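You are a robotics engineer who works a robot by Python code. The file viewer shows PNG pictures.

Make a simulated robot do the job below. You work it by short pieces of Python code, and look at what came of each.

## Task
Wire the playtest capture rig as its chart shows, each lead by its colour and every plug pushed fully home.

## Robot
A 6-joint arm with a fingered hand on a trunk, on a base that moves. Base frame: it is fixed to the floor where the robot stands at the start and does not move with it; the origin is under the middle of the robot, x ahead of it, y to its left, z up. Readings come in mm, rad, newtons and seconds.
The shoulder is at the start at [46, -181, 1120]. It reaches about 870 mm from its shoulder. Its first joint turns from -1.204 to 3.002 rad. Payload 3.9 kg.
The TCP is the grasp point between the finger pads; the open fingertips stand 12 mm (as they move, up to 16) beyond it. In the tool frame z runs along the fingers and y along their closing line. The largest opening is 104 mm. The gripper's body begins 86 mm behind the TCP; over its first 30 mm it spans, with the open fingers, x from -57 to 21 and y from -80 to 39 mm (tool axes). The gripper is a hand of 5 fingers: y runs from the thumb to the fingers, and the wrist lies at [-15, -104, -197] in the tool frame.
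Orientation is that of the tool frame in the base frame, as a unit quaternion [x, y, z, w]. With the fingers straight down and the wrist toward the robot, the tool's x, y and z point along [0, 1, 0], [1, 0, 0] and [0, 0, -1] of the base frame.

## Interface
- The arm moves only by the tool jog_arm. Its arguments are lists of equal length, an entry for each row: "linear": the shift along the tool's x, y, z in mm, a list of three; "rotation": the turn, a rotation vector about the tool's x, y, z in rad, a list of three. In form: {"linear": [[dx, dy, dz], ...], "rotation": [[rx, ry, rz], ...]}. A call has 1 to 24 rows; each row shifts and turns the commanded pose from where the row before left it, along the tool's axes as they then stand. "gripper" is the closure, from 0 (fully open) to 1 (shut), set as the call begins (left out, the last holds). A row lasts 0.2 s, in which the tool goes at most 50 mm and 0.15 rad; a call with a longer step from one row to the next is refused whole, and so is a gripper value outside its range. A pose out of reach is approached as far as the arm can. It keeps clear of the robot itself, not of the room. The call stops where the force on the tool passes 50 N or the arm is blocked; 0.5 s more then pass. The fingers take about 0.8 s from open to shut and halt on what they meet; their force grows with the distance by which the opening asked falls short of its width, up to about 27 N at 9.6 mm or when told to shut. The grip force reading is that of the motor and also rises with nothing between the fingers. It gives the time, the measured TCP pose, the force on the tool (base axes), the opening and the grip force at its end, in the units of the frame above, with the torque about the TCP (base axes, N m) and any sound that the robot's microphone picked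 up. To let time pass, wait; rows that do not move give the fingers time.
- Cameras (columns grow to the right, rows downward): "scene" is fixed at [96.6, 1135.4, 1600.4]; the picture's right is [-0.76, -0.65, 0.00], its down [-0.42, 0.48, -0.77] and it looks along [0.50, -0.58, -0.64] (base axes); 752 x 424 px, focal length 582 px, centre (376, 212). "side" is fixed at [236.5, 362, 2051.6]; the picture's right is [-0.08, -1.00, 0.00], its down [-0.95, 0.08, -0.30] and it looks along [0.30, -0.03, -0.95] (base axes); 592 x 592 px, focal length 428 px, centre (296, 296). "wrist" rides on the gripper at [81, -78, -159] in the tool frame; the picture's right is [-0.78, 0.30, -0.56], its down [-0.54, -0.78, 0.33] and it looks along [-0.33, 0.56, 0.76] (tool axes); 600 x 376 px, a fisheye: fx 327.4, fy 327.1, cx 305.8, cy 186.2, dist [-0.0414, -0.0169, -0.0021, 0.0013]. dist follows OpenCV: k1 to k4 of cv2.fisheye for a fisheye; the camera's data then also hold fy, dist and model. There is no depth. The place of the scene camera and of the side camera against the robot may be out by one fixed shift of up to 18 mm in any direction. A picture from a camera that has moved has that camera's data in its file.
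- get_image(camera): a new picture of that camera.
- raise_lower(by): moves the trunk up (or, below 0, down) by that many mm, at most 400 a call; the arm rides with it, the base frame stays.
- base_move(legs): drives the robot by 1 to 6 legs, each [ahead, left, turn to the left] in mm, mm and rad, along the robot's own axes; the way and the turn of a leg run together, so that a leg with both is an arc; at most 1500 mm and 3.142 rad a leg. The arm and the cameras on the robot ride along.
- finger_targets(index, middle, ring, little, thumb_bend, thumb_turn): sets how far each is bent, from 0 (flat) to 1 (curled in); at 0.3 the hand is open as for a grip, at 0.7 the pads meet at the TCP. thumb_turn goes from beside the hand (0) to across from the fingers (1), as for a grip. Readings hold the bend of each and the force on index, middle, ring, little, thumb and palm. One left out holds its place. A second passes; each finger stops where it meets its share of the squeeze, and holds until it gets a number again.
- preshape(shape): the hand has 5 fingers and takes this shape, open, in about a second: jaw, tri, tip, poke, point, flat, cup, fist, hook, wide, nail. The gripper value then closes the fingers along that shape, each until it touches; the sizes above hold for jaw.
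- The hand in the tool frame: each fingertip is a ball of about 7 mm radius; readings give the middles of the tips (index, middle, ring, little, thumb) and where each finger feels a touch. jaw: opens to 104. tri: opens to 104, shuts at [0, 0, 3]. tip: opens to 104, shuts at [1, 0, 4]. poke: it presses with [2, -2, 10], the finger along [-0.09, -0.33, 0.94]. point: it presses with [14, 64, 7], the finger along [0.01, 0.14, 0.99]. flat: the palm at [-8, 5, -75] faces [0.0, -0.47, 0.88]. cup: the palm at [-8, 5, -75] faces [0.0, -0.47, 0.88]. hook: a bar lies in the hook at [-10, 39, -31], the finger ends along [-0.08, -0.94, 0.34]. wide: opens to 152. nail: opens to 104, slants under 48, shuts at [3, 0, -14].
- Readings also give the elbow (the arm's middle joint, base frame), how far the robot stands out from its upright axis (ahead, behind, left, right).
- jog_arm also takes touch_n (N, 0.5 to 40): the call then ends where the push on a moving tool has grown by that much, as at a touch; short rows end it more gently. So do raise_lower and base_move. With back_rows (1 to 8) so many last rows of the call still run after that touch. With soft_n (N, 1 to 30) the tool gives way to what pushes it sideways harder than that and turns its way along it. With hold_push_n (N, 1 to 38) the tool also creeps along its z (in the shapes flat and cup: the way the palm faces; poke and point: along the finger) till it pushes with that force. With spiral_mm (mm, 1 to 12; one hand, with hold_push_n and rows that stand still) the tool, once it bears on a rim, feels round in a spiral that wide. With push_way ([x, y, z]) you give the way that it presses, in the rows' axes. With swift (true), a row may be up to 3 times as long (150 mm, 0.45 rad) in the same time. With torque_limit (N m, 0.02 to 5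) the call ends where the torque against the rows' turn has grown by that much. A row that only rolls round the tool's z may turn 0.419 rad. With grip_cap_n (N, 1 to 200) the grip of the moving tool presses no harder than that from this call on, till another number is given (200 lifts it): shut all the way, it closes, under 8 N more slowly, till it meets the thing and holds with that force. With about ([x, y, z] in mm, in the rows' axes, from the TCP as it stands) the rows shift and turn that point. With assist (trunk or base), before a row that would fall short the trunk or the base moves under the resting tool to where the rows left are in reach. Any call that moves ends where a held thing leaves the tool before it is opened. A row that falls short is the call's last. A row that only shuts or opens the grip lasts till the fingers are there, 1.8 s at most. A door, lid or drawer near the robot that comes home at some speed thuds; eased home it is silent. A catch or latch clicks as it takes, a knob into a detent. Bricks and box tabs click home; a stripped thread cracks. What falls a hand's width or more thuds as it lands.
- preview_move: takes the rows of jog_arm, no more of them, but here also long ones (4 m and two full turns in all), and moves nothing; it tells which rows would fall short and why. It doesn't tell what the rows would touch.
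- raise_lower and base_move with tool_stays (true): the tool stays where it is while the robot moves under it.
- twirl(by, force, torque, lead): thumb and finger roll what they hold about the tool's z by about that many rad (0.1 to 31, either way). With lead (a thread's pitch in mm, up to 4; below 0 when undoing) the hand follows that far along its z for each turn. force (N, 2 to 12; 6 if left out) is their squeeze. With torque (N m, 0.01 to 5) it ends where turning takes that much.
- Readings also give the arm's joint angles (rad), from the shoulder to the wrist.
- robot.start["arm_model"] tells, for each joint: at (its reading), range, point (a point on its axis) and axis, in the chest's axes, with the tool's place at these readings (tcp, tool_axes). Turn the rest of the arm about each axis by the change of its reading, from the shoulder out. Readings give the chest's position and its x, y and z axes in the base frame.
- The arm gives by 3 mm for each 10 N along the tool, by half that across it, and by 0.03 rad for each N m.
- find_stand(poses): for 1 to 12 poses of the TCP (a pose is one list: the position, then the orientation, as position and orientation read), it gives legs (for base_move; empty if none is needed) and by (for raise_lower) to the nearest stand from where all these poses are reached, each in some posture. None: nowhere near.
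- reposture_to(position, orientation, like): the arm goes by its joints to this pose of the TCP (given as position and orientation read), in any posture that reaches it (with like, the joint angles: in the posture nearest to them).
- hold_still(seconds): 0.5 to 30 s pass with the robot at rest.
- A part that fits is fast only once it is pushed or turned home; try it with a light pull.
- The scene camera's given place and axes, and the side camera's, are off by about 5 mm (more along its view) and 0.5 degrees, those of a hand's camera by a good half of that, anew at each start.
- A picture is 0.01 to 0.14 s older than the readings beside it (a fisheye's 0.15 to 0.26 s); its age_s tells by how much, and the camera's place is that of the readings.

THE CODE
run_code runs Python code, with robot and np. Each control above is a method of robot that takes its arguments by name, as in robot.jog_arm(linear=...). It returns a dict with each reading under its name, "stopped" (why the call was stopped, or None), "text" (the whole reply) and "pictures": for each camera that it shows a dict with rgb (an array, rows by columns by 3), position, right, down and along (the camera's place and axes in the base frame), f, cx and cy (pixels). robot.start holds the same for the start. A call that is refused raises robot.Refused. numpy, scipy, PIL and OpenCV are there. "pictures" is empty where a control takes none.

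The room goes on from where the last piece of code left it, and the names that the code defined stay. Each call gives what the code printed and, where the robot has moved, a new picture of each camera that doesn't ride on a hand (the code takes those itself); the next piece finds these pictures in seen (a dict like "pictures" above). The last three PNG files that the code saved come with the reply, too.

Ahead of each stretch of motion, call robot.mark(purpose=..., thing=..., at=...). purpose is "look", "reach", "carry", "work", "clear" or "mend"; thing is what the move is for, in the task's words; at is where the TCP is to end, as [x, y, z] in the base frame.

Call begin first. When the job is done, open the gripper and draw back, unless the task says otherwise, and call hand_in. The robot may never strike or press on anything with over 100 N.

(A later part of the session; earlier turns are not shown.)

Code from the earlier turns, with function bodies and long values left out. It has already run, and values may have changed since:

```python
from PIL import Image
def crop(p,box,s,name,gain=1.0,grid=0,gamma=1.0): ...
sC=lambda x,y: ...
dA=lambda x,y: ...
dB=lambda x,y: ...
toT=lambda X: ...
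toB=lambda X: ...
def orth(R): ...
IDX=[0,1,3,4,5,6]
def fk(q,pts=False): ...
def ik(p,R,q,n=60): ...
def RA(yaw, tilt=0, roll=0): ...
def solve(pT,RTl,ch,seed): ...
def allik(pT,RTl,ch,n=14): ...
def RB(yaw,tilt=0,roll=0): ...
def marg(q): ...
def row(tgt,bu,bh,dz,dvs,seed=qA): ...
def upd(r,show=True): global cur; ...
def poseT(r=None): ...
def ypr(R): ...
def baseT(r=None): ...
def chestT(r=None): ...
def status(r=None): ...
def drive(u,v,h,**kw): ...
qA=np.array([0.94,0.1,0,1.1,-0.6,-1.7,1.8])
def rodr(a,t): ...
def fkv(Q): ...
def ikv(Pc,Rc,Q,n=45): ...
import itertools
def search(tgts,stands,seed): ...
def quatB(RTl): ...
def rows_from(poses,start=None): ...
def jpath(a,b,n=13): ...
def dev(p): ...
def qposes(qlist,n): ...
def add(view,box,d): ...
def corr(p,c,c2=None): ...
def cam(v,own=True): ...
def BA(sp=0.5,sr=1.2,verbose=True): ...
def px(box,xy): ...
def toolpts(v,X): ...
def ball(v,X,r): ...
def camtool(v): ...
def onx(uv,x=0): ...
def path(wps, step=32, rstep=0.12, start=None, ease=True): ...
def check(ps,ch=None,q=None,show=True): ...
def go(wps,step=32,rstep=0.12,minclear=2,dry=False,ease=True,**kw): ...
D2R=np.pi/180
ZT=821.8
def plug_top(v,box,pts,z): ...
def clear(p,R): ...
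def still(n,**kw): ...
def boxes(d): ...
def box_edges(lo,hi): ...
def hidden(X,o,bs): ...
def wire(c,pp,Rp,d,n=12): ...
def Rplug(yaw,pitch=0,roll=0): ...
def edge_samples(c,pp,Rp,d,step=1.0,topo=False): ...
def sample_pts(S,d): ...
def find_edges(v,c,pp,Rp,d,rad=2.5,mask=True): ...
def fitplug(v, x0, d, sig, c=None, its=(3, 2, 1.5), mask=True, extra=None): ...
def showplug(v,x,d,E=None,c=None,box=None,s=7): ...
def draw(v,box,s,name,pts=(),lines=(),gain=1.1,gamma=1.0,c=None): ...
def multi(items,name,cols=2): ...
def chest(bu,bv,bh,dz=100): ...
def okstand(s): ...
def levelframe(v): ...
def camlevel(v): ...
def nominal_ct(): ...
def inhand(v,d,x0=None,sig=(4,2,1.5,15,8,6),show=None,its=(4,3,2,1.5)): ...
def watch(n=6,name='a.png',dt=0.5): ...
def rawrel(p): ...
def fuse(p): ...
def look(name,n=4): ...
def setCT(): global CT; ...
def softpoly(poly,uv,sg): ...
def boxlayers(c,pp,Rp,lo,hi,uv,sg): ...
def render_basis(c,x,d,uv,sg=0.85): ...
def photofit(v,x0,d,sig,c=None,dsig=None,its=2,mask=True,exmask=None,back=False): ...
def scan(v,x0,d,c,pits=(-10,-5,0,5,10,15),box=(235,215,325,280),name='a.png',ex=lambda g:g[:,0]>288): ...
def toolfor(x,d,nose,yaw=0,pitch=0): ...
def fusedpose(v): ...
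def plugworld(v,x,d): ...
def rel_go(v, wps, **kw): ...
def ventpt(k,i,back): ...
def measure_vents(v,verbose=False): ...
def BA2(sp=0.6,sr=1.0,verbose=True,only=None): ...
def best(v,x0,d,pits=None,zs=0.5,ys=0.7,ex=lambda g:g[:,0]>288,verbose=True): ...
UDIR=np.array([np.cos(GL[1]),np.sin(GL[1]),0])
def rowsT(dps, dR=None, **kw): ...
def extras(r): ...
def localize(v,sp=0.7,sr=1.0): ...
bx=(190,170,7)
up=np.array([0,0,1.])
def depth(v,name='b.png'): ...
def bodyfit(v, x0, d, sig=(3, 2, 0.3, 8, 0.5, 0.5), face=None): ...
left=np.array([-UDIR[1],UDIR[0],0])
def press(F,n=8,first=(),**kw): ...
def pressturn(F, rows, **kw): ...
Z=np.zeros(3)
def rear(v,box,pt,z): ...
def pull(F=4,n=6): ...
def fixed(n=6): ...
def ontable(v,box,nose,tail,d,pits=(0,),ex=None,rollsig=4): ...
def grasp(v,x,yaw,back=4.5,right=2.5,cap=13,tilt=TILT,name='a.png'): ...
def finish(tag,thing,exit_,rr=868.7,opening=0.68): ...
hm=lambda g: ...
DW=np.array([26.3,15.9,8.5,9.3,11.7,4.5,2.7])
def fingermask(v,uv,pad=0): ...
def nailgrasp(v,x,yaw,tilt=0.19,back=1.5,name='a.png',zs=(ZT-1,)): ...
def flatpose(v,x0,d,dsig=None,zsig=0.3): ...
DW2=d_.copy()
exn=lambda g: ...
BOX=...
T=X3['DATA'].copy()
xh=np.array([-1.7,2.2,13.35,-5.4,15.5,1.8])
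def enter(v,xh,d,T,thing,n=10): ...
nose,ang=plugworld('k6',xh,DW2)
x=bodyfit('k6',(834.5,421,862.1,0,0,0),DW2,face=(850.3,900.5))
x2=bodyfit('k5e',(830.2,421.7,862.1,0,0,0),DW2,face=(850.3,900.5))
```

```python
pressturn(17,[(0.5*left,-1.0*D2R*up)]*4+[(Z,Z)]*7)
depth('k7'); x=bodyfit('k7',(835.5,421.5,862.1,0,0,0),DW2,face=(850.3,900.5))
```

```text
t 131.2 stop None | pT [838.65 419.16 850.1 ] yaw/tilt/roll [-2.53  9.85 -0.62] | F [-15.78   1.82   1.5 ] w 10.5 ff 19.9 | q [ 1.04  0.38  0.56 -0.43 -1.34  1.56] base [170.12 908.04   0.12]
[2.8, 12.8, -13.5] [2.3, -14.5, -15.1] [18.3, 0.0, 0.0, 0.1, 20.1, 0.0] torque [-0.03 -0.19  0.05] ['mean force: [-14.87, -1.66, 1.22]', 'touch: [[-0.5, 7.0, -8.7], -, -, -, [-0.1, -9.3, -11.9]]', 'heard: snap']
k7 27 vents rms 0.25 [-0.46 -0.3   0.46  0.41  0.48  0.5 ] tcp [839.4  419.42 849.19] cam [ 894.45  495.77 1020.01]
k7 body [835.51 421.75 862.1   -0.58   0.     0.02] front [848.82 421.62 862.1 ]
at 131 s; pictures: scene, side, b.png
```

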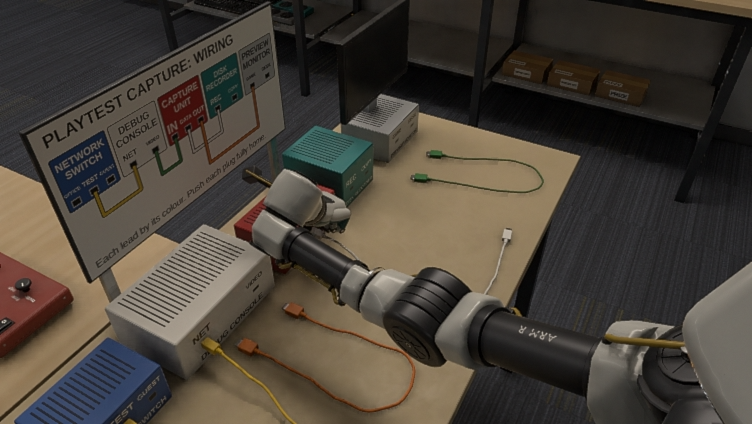

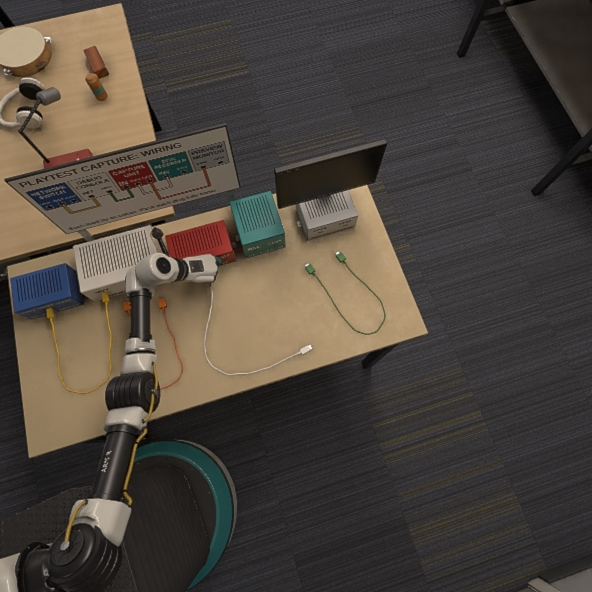

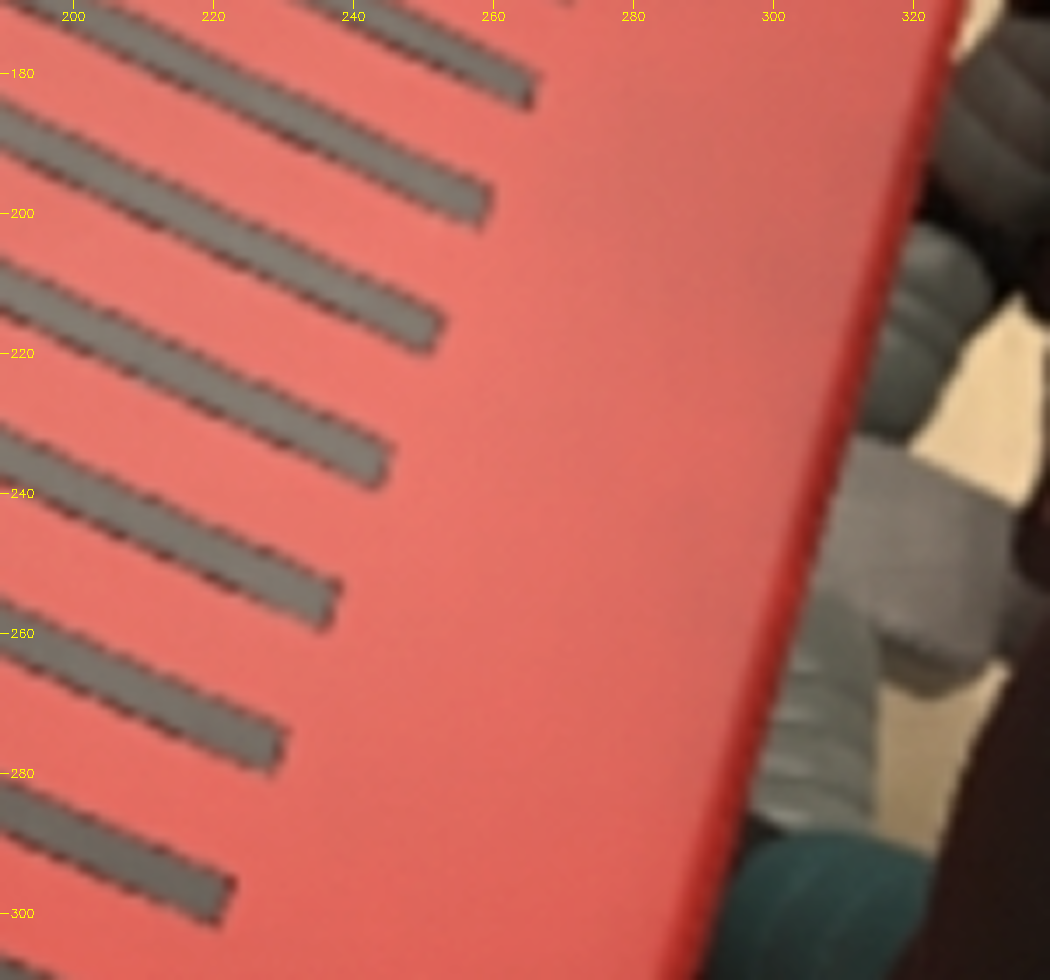

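```python
ok=finish('l0','white plug in DATA',[((735,385,885),(-12*D2R,0.19,0))],opening=0.66)
draw('l0',(40,100,330,376),4,'a.png',gain=1.1)
cS,cD=fixed(); Image.fromarray(np.hstack([crop(cS,(470,205,550,275),9,None,1.1,20),crop(cD,(265,315,345,385),9,None,1.0,20)])).save('c.png')
for yaw in(-66,-70,-74):
    for z in(813,835,850):
        q,e=solve([525,215,z],RA(yaw*D2R,0.19),chestT(),qA); print(yaw,z,q[IDX],round(e,1))
```

```text
t 133.1 stop None | pT [834.16 421.07 849.5 ] yaw/tilt/roll [-2.27 10.   -0.31] | F [ 4.88 -1.07 -1.2 ] w 9.9 ff 19.8 | q [ 0.96  0.39  0.71 -0.4  -1.4   1.54] base [170.14 908.14   0.12]
[4.4, 11.1, -13.4] [6.5, -15.3, -15.1] [17.0, 0.0, 0.0, 0.0, 17.3, 0.1] torque [-0.02  0.11 -0.01] ['mean force: [2.28, -0.28, 0.32]', 'touch: [[5.0, 6.8, -10.0], -, -, -, [7.3, -10.1, -12.0]]']
pull force [ 4.88 -1.07 -1.2 ] went back [ 4.5  -1.91  0.6 ]
t 134.8 stop None | pT [833.75 421.05 849.6 ] yaw/tilt/roll [-2.38 10.11 -0.31] | F [-0.11  0.43  0.  ] w 35.8 ff 0.0 | q [ 0.97  0.39  0.7  -0.4  -1.4   1.54] base [170.12 908.04   0.12]
[0.0, 0.1, 0.0, 0.0, 0.1, 0.0] [2.3, 25.0, -14.0] [2.8, -26.9, -14.0] []
check n 6 err 0.0 margin 0.24 (j6) q4 0.71 elbow z 970 r 417 clear (8.4, (6, 30, -18), 2)
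t 136.5 stop None | pT [733.78 386.79 887.4 ] yaw/tilt/roll [-12.04  11.25  -0.03] | F [0.14 0.17 0.9 ] w 35.8 ff 0.2 | q [ 0.64  0.58  1.31 -0.18 -1.78  1.62] base [170.12 908.04   0.12]
l0 16 vents rms 0.22 [-0.64 -0.22 -0.19  0.56 -0.36 -0.21] tcp [734.25 387.11 886.39] cam [ 796.52  452.74 1059.17]
-66 813 [ 0.3   0.97  1.05  0.38 -1.87  2.42] 0.0
-66 835 [ 0.27  1.02  1.12  0.44 -1.92  2.44] 0.0
-66 850 [ 0.26  1.06  1.15  0.48 -1.95  2.45] 0.0
-70 813 [ 0.38  0.95  0.97  0.33 -1.89  2.43] 0.0
-70 835 [ 0.35  0.99  1.04  0.38 -1.94  2.45] 0.0
-70 850 [ 0.34  1.02  1.08  0.42 -1.97  2.45] 0.0
-74 813 [ 0.45  0.92  0.89  0.28 -1.9   2.45] 0.0
-74 835 [ 0.43  0.96  0.96  0.33 -1.95  2.46] 0.0
-74 850 [ 0.42  0.99  1.    0.36 -1.99  2.46] 0.0
at 137 s; pictures: scene, side, a.png, c.png
```

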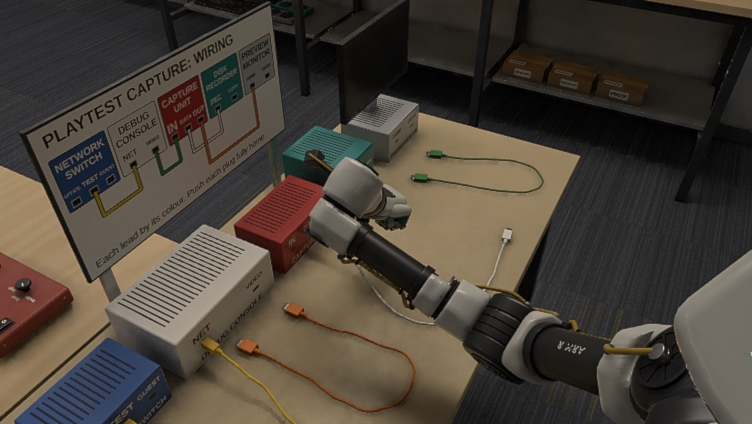

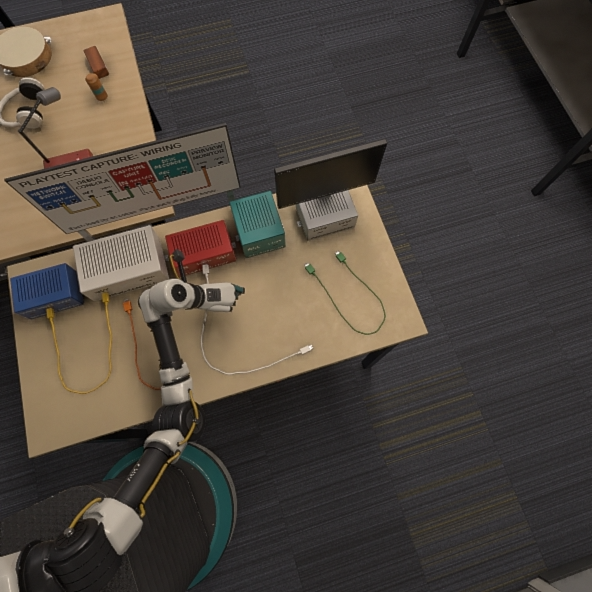

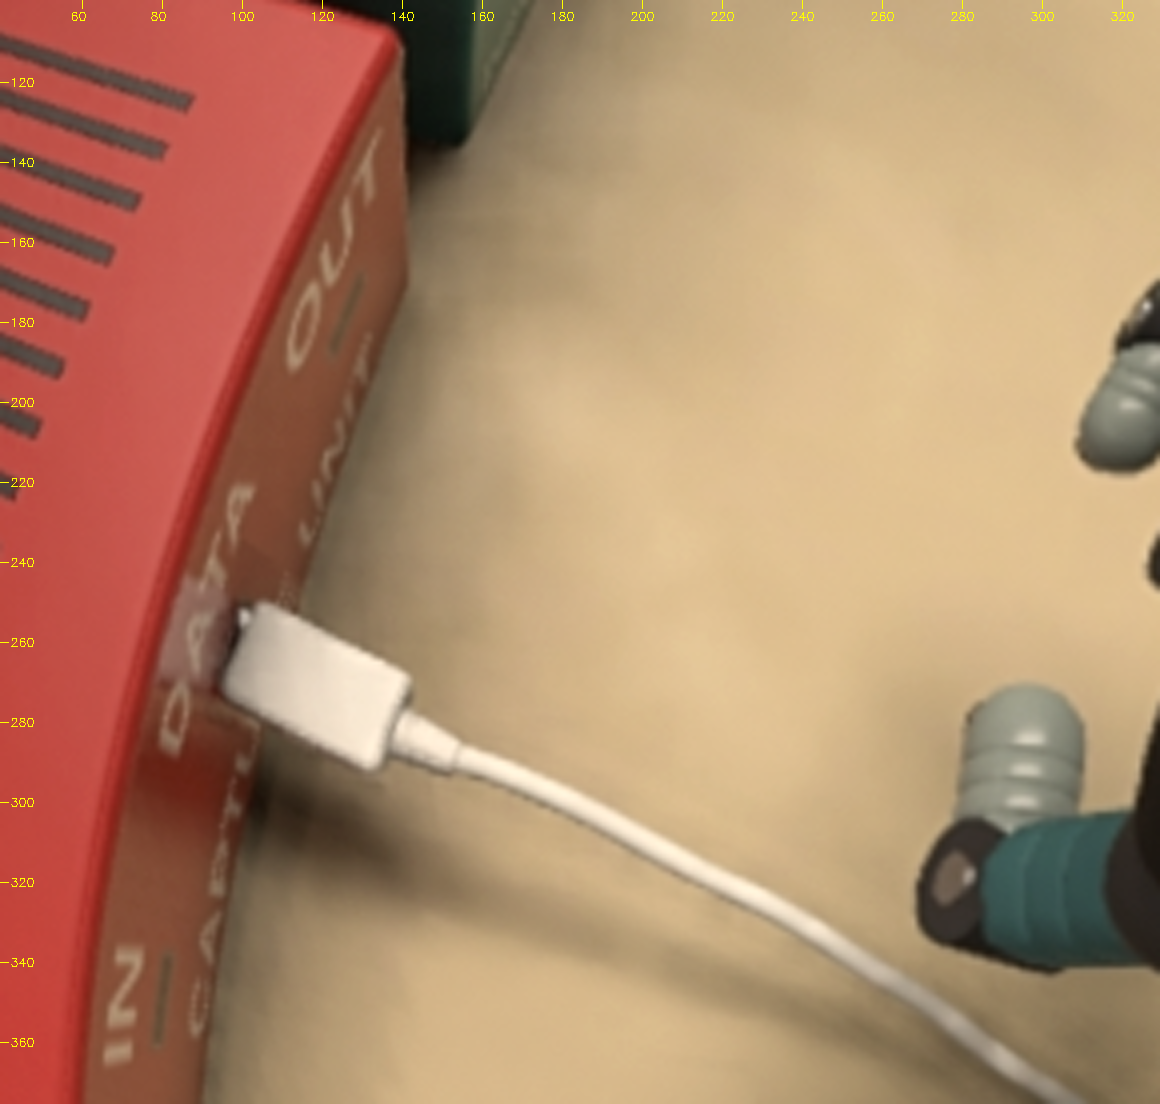

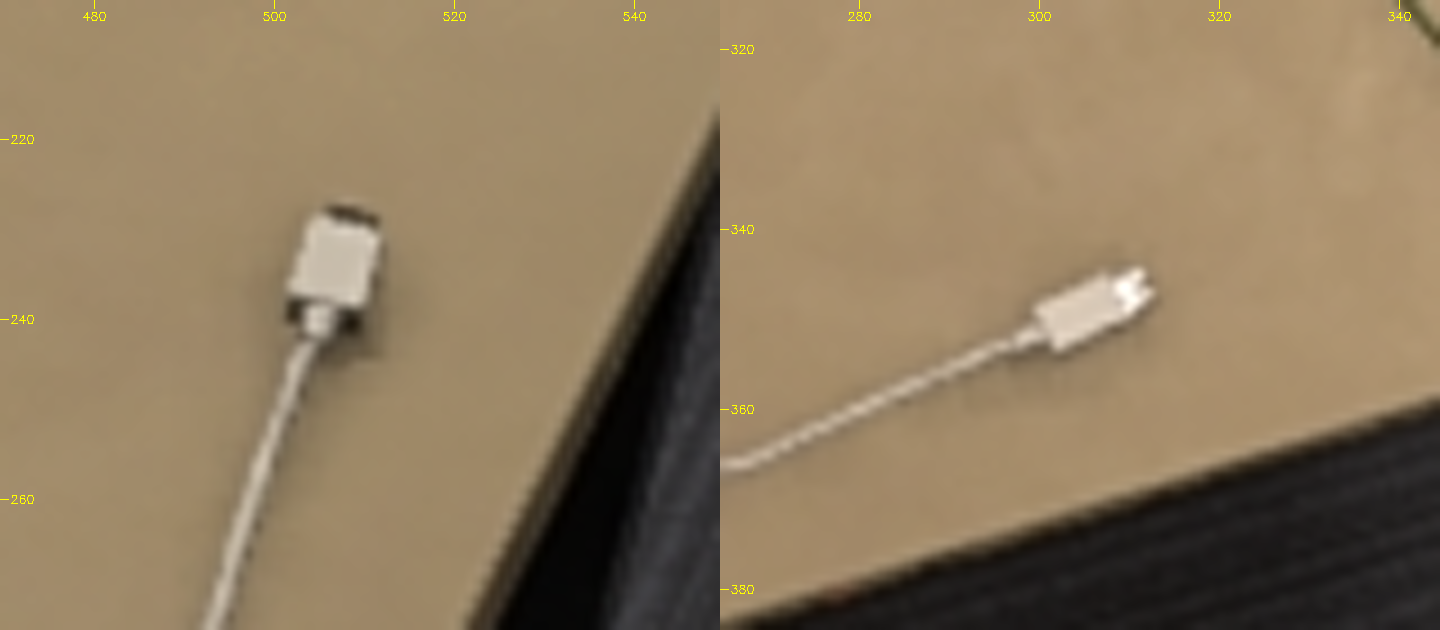

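```python
robot.mark(purpose='reach',thing='second white plug',at=toB([524,215,813]).tolist())
wp=[((620,255,858),(-42*D2R,0.19,0)),((524,215,836),(-72*D2R,0.19,0))]
ps=go(wp,step=36,dry=True); em,mm,cl,q=check(ps,show=False)
if mm>0.03:
    go(wp,step=36,gripper=0.70); look('l1',6)
    x,xl,_=flatpose('l1',(524.5,213.6,ZT+4.3,-81,0,0),DW); multi([showplug('l1',x,DW,c=cam('l1'),box=(225,190,345,310),s=6)],'a.png',1)
```

```text
check n 11 err 0.0 margin 0.06 (j6) q4 1.01 elbow z 970 r 421 clear (108.9, (2, -42, -26), 2)
check n 11 err 0.0 margin 0.06 (j6) q4 1.01 elbow z 970 r 421 clear (108.9, (2, -42, -26), 2)
t 139.8 stop None | pT [520.99 215.42 831.9 ] yaw/tilt/roll [-72.18  10.86  -0.24] | F [ 0.61 -0.03 -1.  ] w 30.7 ff 0.1 | q [ 0.34  0.99  1.06  0.4  -1.97  2.49] base [170.12 908.04   0.12]
l1 [524.75 213.73 826.34 -82.1   -0.02   0.  ] [26.3 15.9  8.5  9.3 11.7  4.5  2.7] 0.099 in hand [  3.8    2.82  -5.33 -10.31  14.71   2.82]
at 140 s; pictures: scene, side, a.png
```

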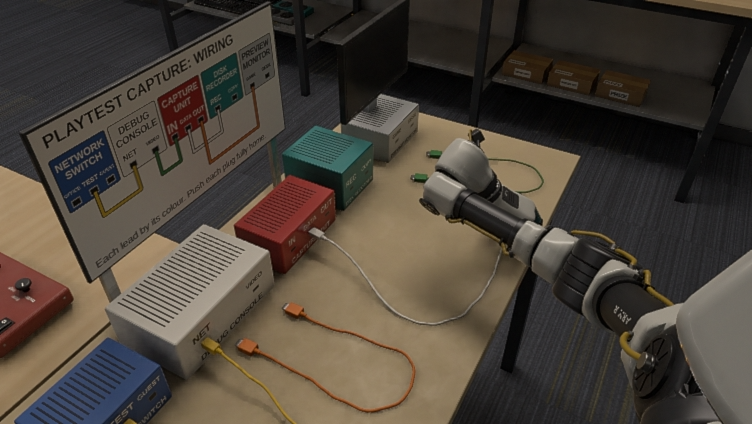

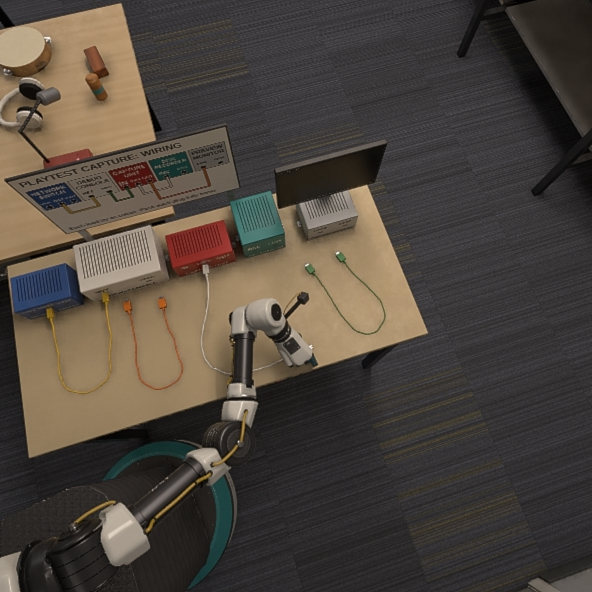

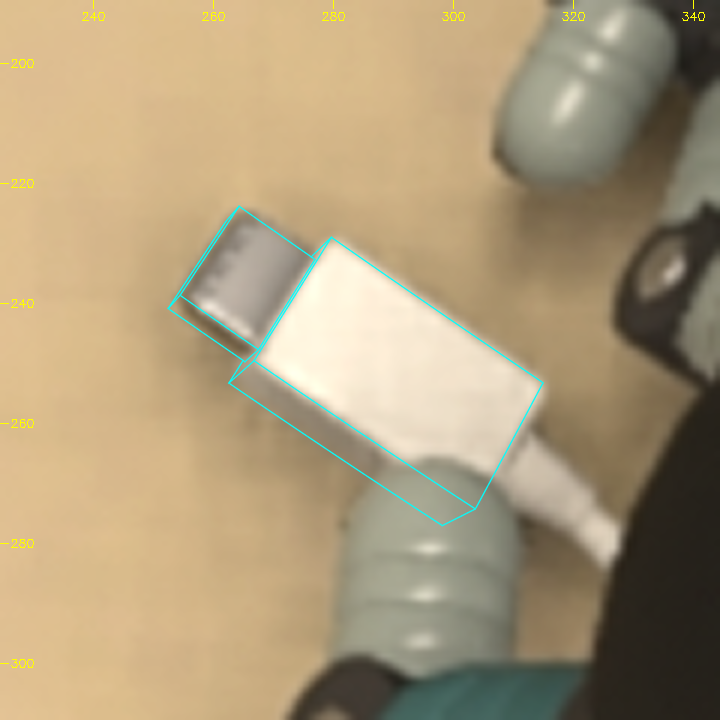

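```python
nailgrasp('l1',x,-77,tilt=0.21,back=3.5,zs=(ZT-2,))
x,xl,_=flatpose('l1g',(527,214,ZT+4.3,-80,0,0),DW2)
stands=[s for s in itertools.product([185,210,235],np.arange(500,900,25),np.arange(-0.1,0.71,0.1),[60,100]) if okstand(s)]
tg=[((838,266,849),RA(-4*D2R,0.2)),((730,266,850),RA(3*D2R,0.2)),((781,576,834),RA(0,0.45)),((781,576,880),RA(0,0.45)),((838,361,868),RA(-7*D2R,0.3)),((770,361,868),RA(0,0.4)),((752,122,834),RA(16*D2R,0.45)),((838,590,868),RA(-7*D2R,0.3)),((770,590,868),RA(0,0.4))]
Ms,Qs=search(tg,stands,qA)
for sel in [range(6),range(9)]:
    m=Ms[list(sel)].min(0)
    for i in np.argsort(-m)[:6]: print(len(sel),np.array(stands[i]),Ms[:,i])
```

```text
check n 2 err 0.0 margin 0.06 (j6) q4 0.90 elbow z 1012 r 463 clear (198.1, (-15, -104, -197), 3)
t 140.7 stop None | pT [525.01 215.97 818.9 ] yaw/tilt/roll [-76.92  11.97  -0.04] | F [-0.85 -0.12 -0.1 ] w 30.7 ff 0.1 | q [ 0.44  0.93  0.94  0.31 -1.95  2.52] base [170.12 908.04   0.12]
t 142.4 stop None | pT [525.23 216.54 813.6 ] yaw/tilt/roll [-76.9   12.01   0.12] | F [0.65 1.09 3.3 ] w 31.5 ff 0.1 | q [ 0.45  0.92  0.91  0.29 -1.93  2.51] base [170.12 908.04   0.12]
[2.1, 22.6, -14.4] [2.3, -24.1, -15.4] [0.6, 0.1, 0.1, 0.0, 2.7, 0.0] torque [ 0.01 -0.06  0.  ] ['mean force: [0.14, 0.12, 1.02]', 'touch: [[-2.1, 18.0, -8.0], -, -, -, [-2.5, -25.2, -8.5]]']
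t 143.6 stop None | pT [523.55 215.88 813.3 ] yaw/tilt/roll [-76.93  11.88  -0.1 ] | F [0.5 0.4 2.8] w 15.4 ff 4.9 | q [ 0.45  0.92  0.91  0.29 -1.93  2.51] base [170.12 908.04   0.12]
[3.6, 11.6, -14.2] [1.7, -17.5, -15.7] [3.0, 0.0, 0.0, 0.0, 3.0, 0.0] torque [0.02 0.01 0.01] ['mean force: [0.26, 0.25, 3.09]', 'touch: [[1.6, 9.5, -11.2], -, -, -, [-0.1, -14.6, -12.5]]']
l1g [527.97 212.68 826.33 -85.69   0.03  -2.17] [26.63 15.39  9.01  8.78 11.18  3.55  1.28] 0.114 in hand [ 1.21  2.97 14.2  -9.03 13.71  0.04]
6 [185.  750.    0.3 100. ] [0.38 0.44 0.37 0.32 0.4  0.37 0.62 0.27 0.3 ]
6 [185.  775.    0.3 100. ] [0.31 0.51 0.42 0.32 0.43 0.41 0.54 0.27 0.29]
6 [210.  750.    0.3 100. ] [0.51 0.47 0.34 0.3  0.33 0.33 0.56 0.22 0.29]
6 [185.  725.    0.3 100. ] [0.43 0.38 0.31 0.3  0.37 0.34 0.69 0.27 0.27]
6 [210.  800.    0.2 100. ] [0.3  0.51 0.36 0.35 0.46 0.44 0.48 0.3  0.31]
6 [185.  775.    0.2  60. ] [0.35 0.37 0.31 0.3  0.38 0.32 0.61 0.24 0.26]
9 [210.  800.    0.2 100. ] [0.3  0.51 0.36 0.35 0.46 0.44 0.48 0.3  0.31]
9 [185.  775.    0.3 100. ] [0.31 0.51 0.42 0.32 0.43 0.41 0.54 0.27 0.29]
9 [185.  750.    0.3 100. ] [0.38 0.44 0.37 0.32 0.4  0.37 0.62 0.27 0.3 ]
9 [185.  725.    0.3 100. ] [0.43 0.38 0.31 0.3  0.37 0.34 0.69 0.27 0.27]
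9 [210.  825.    0.1  60. ] [0.26 0.45 0.3  0.29 0.45 0.4  0.44 0.27 0.25]
9 [210.  775.    0.2 100. ] [0.37 0.45 0.29 0.29 0.43 0.4  0.58 0.3  0.25]
at 144 s; pictures: scene, side, a.png
```

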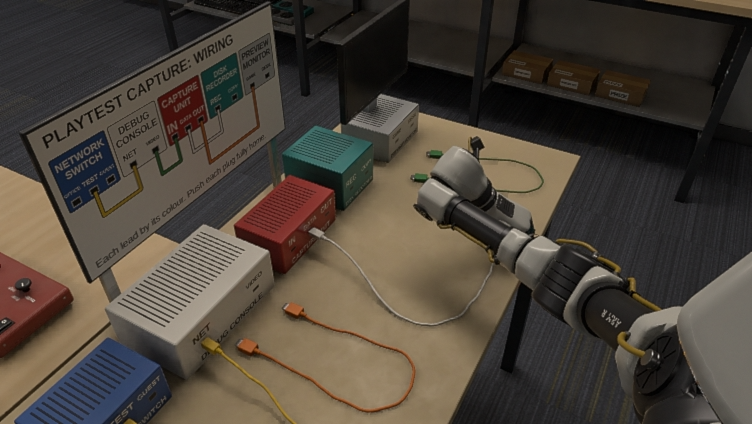

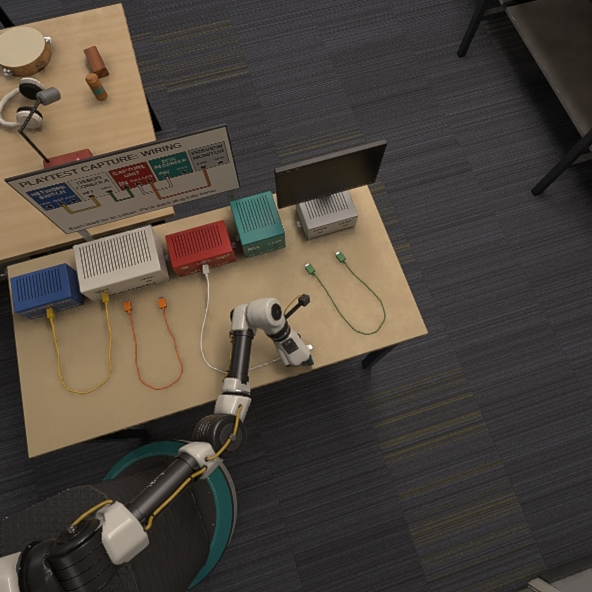

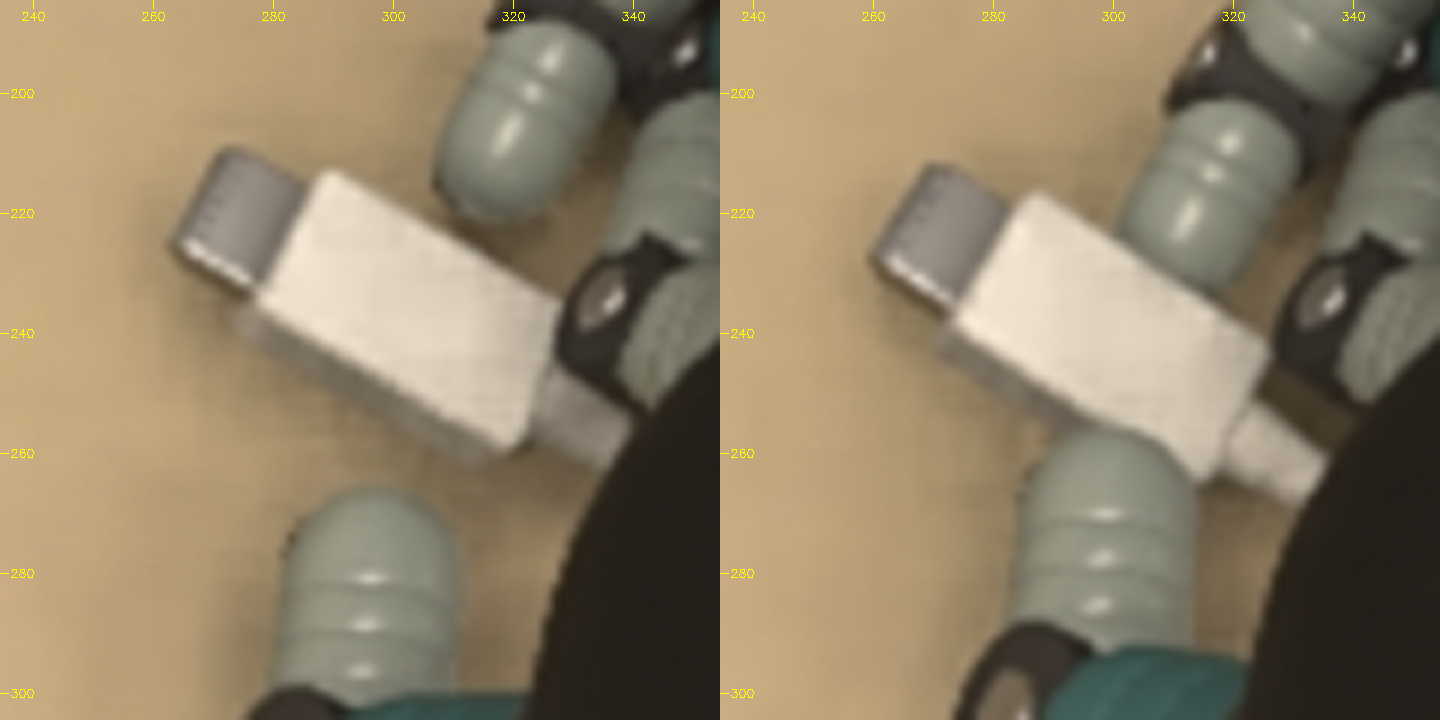

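```python
import inspect
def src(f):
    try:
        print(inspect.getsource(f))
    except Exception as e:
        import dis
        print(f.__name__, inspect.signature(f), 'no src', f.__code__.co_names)
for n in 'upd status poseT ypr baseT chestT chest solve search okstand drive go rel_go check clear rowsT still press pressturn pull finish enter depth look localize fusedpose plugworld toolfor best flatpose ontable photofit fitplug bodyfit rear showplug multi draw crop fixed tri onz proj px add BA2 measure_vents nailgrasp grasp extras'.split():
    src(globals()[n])
```

```text
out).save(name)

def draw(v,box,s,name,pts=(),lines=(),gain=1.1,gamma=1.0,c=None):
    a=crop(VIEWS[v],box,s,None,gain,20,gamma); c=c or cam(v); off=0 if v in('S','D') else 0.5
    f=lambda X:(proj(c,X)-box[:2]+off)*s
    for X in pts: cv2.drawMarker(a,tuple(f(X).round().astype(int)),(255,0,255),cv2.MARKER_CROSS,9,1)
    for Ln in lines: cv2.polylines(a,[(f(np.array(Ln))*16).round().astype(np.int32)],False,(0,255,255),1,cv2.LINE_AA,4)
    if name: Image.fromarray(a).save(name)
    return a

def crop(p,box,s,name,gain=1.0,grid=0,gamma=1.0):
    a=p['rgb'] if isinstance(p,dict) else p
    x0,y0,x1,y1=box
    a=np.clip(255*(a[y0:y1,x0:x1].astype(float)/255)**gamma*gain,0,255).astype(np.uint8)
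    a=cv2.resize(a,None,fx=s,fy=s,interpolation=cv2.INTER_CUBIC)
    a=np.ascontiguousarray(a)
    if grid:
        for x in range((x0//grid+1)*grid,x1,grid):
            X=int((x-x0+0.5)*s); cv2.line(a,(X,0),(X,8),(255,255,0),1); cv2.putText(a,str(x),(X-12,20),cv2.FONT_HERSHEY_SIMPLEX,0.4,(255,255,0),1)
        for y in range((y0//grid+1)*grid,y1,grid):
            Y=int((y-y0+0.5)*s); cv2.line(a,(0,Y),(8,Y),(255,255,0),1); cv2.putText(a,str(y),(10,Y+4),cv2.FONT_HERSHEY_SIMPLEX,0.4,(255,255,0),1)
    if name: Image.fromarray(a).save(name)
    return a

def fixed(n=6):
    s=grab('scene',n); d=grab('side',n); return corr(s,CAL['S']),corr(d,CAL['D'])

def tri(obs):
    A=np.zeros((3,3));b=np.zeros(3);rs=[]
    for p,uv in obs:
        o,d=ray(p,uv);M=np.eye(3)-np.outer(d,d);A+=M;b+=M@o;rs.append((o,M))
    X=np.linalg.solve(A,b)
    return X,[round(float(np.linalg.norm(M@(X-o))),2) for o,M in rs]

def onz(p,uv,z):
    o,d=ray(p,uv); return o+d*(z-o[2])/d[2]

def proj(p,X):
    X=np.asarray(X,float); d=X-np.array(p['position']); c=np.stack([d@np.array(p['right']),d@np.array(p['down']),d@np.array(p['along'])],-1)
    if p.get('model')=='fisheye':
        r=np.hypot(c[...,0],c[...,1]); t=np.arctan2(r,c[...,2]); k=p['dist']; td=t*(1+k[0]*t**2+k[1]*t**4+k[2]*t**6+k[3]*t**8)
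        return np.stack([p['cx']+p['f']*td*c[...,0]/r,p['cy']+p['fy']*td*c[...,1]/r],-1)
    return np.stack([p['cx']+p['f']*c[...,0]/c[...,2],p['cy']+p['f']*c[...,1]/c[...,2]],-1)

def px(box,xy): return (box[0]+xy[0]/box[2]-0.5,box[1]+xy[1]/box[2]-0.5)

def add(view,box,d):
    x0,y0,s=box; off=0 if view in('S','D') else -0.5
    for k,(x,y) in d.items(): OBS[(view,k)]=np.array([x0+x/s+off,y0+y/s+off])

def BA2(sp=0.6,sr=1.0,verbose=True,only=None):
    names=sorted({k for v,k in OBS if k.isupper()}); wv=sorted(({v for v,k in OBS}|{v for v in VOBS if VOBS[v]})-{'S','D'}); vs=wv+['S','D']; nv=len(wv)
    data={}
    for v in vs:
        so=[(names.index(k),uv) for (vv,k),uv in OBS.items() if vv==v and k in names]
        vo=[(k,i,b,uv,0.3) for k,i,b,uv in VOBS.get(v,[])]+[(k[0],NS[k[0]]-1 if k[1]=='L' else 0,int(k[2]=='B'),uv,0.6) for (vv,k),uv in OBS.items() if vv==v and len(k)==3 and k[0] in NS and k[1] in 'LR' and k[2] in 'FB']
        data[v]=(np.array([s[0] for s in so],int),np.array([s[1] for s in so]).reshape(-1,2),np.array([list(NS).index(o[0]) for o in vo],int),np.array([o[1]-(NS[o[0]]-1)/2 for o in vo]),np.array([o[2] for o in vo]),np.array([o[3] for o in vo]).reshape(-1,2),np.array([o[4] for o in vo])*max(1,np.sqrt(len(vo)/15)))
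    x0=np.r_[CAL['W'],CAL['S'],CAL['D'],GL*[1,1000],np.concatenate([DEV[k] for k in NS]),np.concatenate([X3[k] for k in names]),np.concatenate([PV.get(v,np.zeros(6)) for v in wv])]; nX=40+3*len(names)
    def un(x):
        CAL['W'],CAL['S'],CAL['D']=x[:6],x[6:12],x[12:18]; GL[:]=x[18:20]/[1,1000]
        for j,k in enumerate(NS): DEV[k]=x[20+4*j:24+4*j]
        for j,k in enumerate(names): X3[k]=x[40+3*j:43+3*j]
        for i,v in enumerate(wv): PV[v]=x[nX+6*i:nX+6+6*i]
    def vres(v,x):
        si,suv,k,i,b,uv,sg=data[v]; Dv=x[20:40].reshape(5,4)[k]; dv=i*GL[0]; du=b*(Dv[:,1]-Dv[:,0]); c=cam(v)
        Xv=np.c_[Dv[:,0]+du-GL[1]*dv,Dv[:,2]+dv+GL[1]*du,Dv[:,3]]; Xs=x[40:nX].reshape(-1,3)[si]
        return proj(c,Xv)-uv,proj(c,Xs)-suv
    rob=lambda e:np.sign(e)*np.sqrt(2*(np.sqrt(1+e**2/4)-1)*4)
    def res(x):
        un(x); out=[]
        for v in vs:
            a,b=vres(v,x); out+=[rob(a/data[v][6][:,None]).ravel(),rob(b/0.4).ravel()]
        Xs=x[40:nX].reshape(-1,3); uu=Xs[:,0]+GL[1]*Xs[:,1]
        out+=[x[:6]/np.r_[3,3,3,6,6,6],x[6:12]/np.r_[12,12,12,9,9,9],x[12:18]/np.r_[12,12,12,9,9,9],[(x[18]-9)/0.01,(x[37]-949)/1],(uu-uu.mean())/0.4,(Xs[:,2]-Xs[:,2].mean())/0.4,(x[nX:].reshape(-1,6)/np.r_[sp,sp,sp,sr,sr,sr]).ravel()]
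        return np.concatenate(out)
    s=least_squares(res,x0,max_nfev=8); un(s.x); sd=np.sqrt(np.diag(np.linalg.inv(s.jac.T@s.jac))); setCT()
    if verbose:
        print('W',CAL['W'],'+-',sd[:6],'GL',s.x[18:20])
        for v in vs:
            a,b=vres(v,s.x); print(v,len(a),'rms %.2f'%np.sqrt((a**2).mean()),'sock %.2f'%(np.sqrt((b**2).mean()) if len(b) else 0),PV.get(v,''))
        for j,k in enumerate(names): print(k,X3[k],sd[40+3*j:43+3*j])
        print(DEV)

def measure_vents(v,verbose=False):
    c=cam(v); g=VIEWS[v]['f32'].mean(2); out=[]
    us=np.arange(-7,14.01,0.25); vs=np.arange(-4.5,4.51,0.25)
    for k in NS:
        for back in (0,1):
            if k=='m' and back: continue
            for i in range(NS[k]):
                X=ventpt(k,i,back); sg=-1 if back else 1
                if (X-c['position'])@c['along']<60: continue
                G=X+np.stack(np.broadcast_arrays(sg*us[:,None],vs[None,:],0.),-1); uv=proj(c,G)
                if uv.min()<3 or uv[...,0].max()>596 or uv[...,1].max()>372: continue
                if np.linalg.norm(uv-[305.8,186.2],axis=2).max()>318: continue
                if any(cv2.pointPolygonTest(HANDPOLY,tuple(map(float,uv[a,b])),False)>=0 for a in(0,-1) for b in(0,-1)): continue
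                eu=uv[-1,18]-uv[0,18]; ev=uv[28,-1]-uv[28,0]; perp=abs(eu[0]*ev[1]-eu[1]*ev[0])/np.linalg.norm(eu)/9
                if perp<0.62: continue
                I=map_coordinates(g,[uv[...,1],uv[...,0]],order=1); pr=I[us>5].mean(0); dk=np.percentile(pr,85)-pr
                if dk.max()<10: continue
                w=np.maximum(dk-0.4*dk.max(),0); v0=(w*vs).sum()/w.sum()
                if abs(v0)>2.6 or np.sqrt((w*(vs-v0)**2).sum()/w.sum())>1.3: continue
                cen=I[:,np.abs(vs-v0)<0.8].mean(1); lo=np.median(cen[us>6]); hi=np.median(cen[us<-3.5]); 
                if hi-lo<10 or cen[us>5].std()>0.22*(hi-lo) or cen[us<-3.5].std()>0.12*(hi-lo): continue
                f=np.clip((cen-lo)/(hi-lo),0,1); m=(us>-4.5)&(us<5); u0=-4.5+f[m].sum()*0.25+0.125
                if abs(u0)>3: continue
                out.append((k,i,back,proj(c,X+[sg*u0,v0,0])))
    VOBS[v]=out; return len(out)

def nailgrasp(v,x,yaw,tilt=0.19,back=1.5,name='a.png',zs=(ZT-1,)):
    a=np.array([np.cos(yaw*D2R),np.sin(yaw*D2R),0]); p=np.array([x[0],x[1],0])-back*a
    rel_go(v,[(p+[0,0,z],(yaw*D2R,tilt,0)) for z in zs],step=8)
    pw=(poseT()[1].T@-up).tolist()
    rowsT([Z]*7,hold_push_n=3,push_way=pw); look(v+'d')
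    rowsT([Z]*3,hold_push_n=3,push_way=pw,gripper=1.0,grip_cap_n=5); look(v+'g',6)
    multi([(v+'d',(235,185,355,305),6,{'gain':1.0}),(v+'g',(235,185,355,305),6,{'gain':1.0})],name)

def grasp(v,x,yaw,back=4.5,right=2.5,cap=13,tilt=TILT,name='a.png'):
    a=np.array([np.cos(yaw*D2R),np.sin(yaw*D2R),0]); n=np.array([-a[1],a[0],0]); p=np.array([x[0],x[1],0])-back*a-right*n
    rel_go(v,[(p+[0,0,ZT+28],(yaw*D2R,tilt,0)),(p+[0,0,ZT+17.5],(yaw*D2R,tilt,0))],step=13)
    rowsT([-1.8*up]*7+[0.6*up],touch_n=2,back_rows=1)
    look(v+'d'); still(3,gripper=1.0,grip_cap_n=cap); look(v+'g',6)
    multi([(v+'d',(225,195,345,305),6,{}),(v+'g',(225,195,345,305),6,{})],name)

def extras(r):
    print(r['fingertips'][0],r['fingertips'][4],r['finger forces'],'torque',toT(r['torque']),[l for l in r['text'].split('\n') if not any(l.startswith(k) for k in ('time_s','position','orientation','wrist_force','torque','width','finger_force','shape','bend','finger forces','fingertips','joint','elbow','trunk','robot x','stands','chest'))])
at 144 s; pictures: none, as the robot has not moved
```

```python
S_,D_=fixed()
crop(D_,(150,60,500,450),3,'a.png',gain=1.1)
crop(S_,(150,60,620,400),2,'b.png',gain=1.1)
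multi([('l1g',(0,0,600,376),2,{})],'c.png',cols=1)
status()
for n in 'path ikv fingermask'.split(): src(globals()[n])
print(BOX)
```

```text
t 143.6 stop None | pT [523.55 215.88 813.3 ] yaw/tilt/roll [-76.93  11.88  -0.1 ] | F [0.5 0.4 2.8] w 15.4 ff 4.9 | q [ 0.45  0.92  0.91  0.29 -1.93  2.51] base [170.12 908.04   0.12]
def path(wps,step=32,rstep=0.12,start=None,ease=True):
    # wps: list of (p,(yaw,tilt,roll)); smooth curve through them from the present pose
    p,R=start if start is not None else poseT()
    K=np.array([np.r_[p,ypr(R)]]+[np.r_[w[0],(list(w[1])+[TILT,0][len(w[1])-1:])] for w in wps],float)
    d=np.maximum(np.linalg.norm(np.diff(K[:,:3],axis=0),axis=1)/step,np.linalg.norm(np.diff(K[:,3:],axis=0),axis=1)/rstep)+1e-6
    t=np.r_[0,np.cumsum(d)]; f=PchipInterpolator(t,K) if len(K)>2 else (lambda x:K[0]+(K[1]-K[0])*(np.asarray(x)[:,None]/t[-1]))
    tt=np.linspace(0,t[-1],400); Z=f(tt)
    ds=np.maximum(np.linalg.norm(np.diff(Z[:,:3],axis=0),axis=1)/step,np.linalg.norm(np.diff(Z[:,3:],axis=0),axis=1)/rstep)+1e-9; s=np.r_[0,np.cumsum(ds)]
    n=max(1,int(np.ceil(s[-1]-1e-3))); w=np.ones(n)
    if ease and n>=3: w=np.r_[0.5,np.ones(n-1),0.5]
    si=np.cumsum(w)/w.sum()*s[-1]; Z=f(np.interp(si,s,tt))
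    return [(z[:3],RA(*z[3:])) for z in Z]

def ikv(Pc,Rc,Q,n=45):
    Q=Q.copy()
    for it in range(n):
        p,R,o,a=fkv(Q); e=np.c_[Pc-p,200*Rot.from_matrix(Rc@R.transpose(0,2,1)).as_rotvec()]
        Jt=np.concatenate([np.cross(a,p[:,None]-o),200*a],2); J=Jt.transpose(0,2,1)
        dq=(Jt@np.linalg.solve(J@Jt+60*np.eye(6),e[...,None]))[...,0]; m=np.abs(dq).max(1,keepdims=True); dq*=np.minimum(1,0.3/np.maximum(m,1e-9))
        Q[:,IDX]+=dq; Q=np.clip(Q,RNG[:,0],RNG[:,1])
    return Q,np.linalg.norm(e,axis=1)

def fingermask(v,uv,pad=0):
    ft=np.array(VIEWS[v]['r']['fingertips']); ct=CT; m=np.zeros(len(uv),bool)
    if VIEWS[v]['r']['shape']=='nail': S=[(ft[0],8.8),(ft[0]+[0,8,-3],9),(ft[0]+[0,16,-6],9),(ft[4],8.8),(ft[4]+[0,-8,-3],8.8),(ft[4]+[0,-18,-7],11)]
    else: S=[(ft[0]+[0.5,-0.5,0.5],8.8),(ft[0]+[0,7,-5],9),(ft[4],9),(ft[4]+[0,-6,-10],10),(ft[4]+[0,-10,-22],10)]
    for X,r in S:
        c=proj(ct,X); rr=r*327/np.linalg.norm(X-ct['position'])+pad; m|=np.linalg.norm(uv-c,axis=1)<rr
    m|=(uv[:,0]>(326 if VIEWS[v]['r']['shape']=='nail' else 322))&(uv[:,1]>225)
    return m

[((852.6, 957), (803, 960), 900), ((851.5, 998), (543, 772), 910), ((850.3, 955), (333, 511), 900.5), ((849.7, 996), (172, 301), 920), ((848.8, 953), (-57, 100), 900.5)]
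at 144 s; pictures: a.png, b.png, c.png
```

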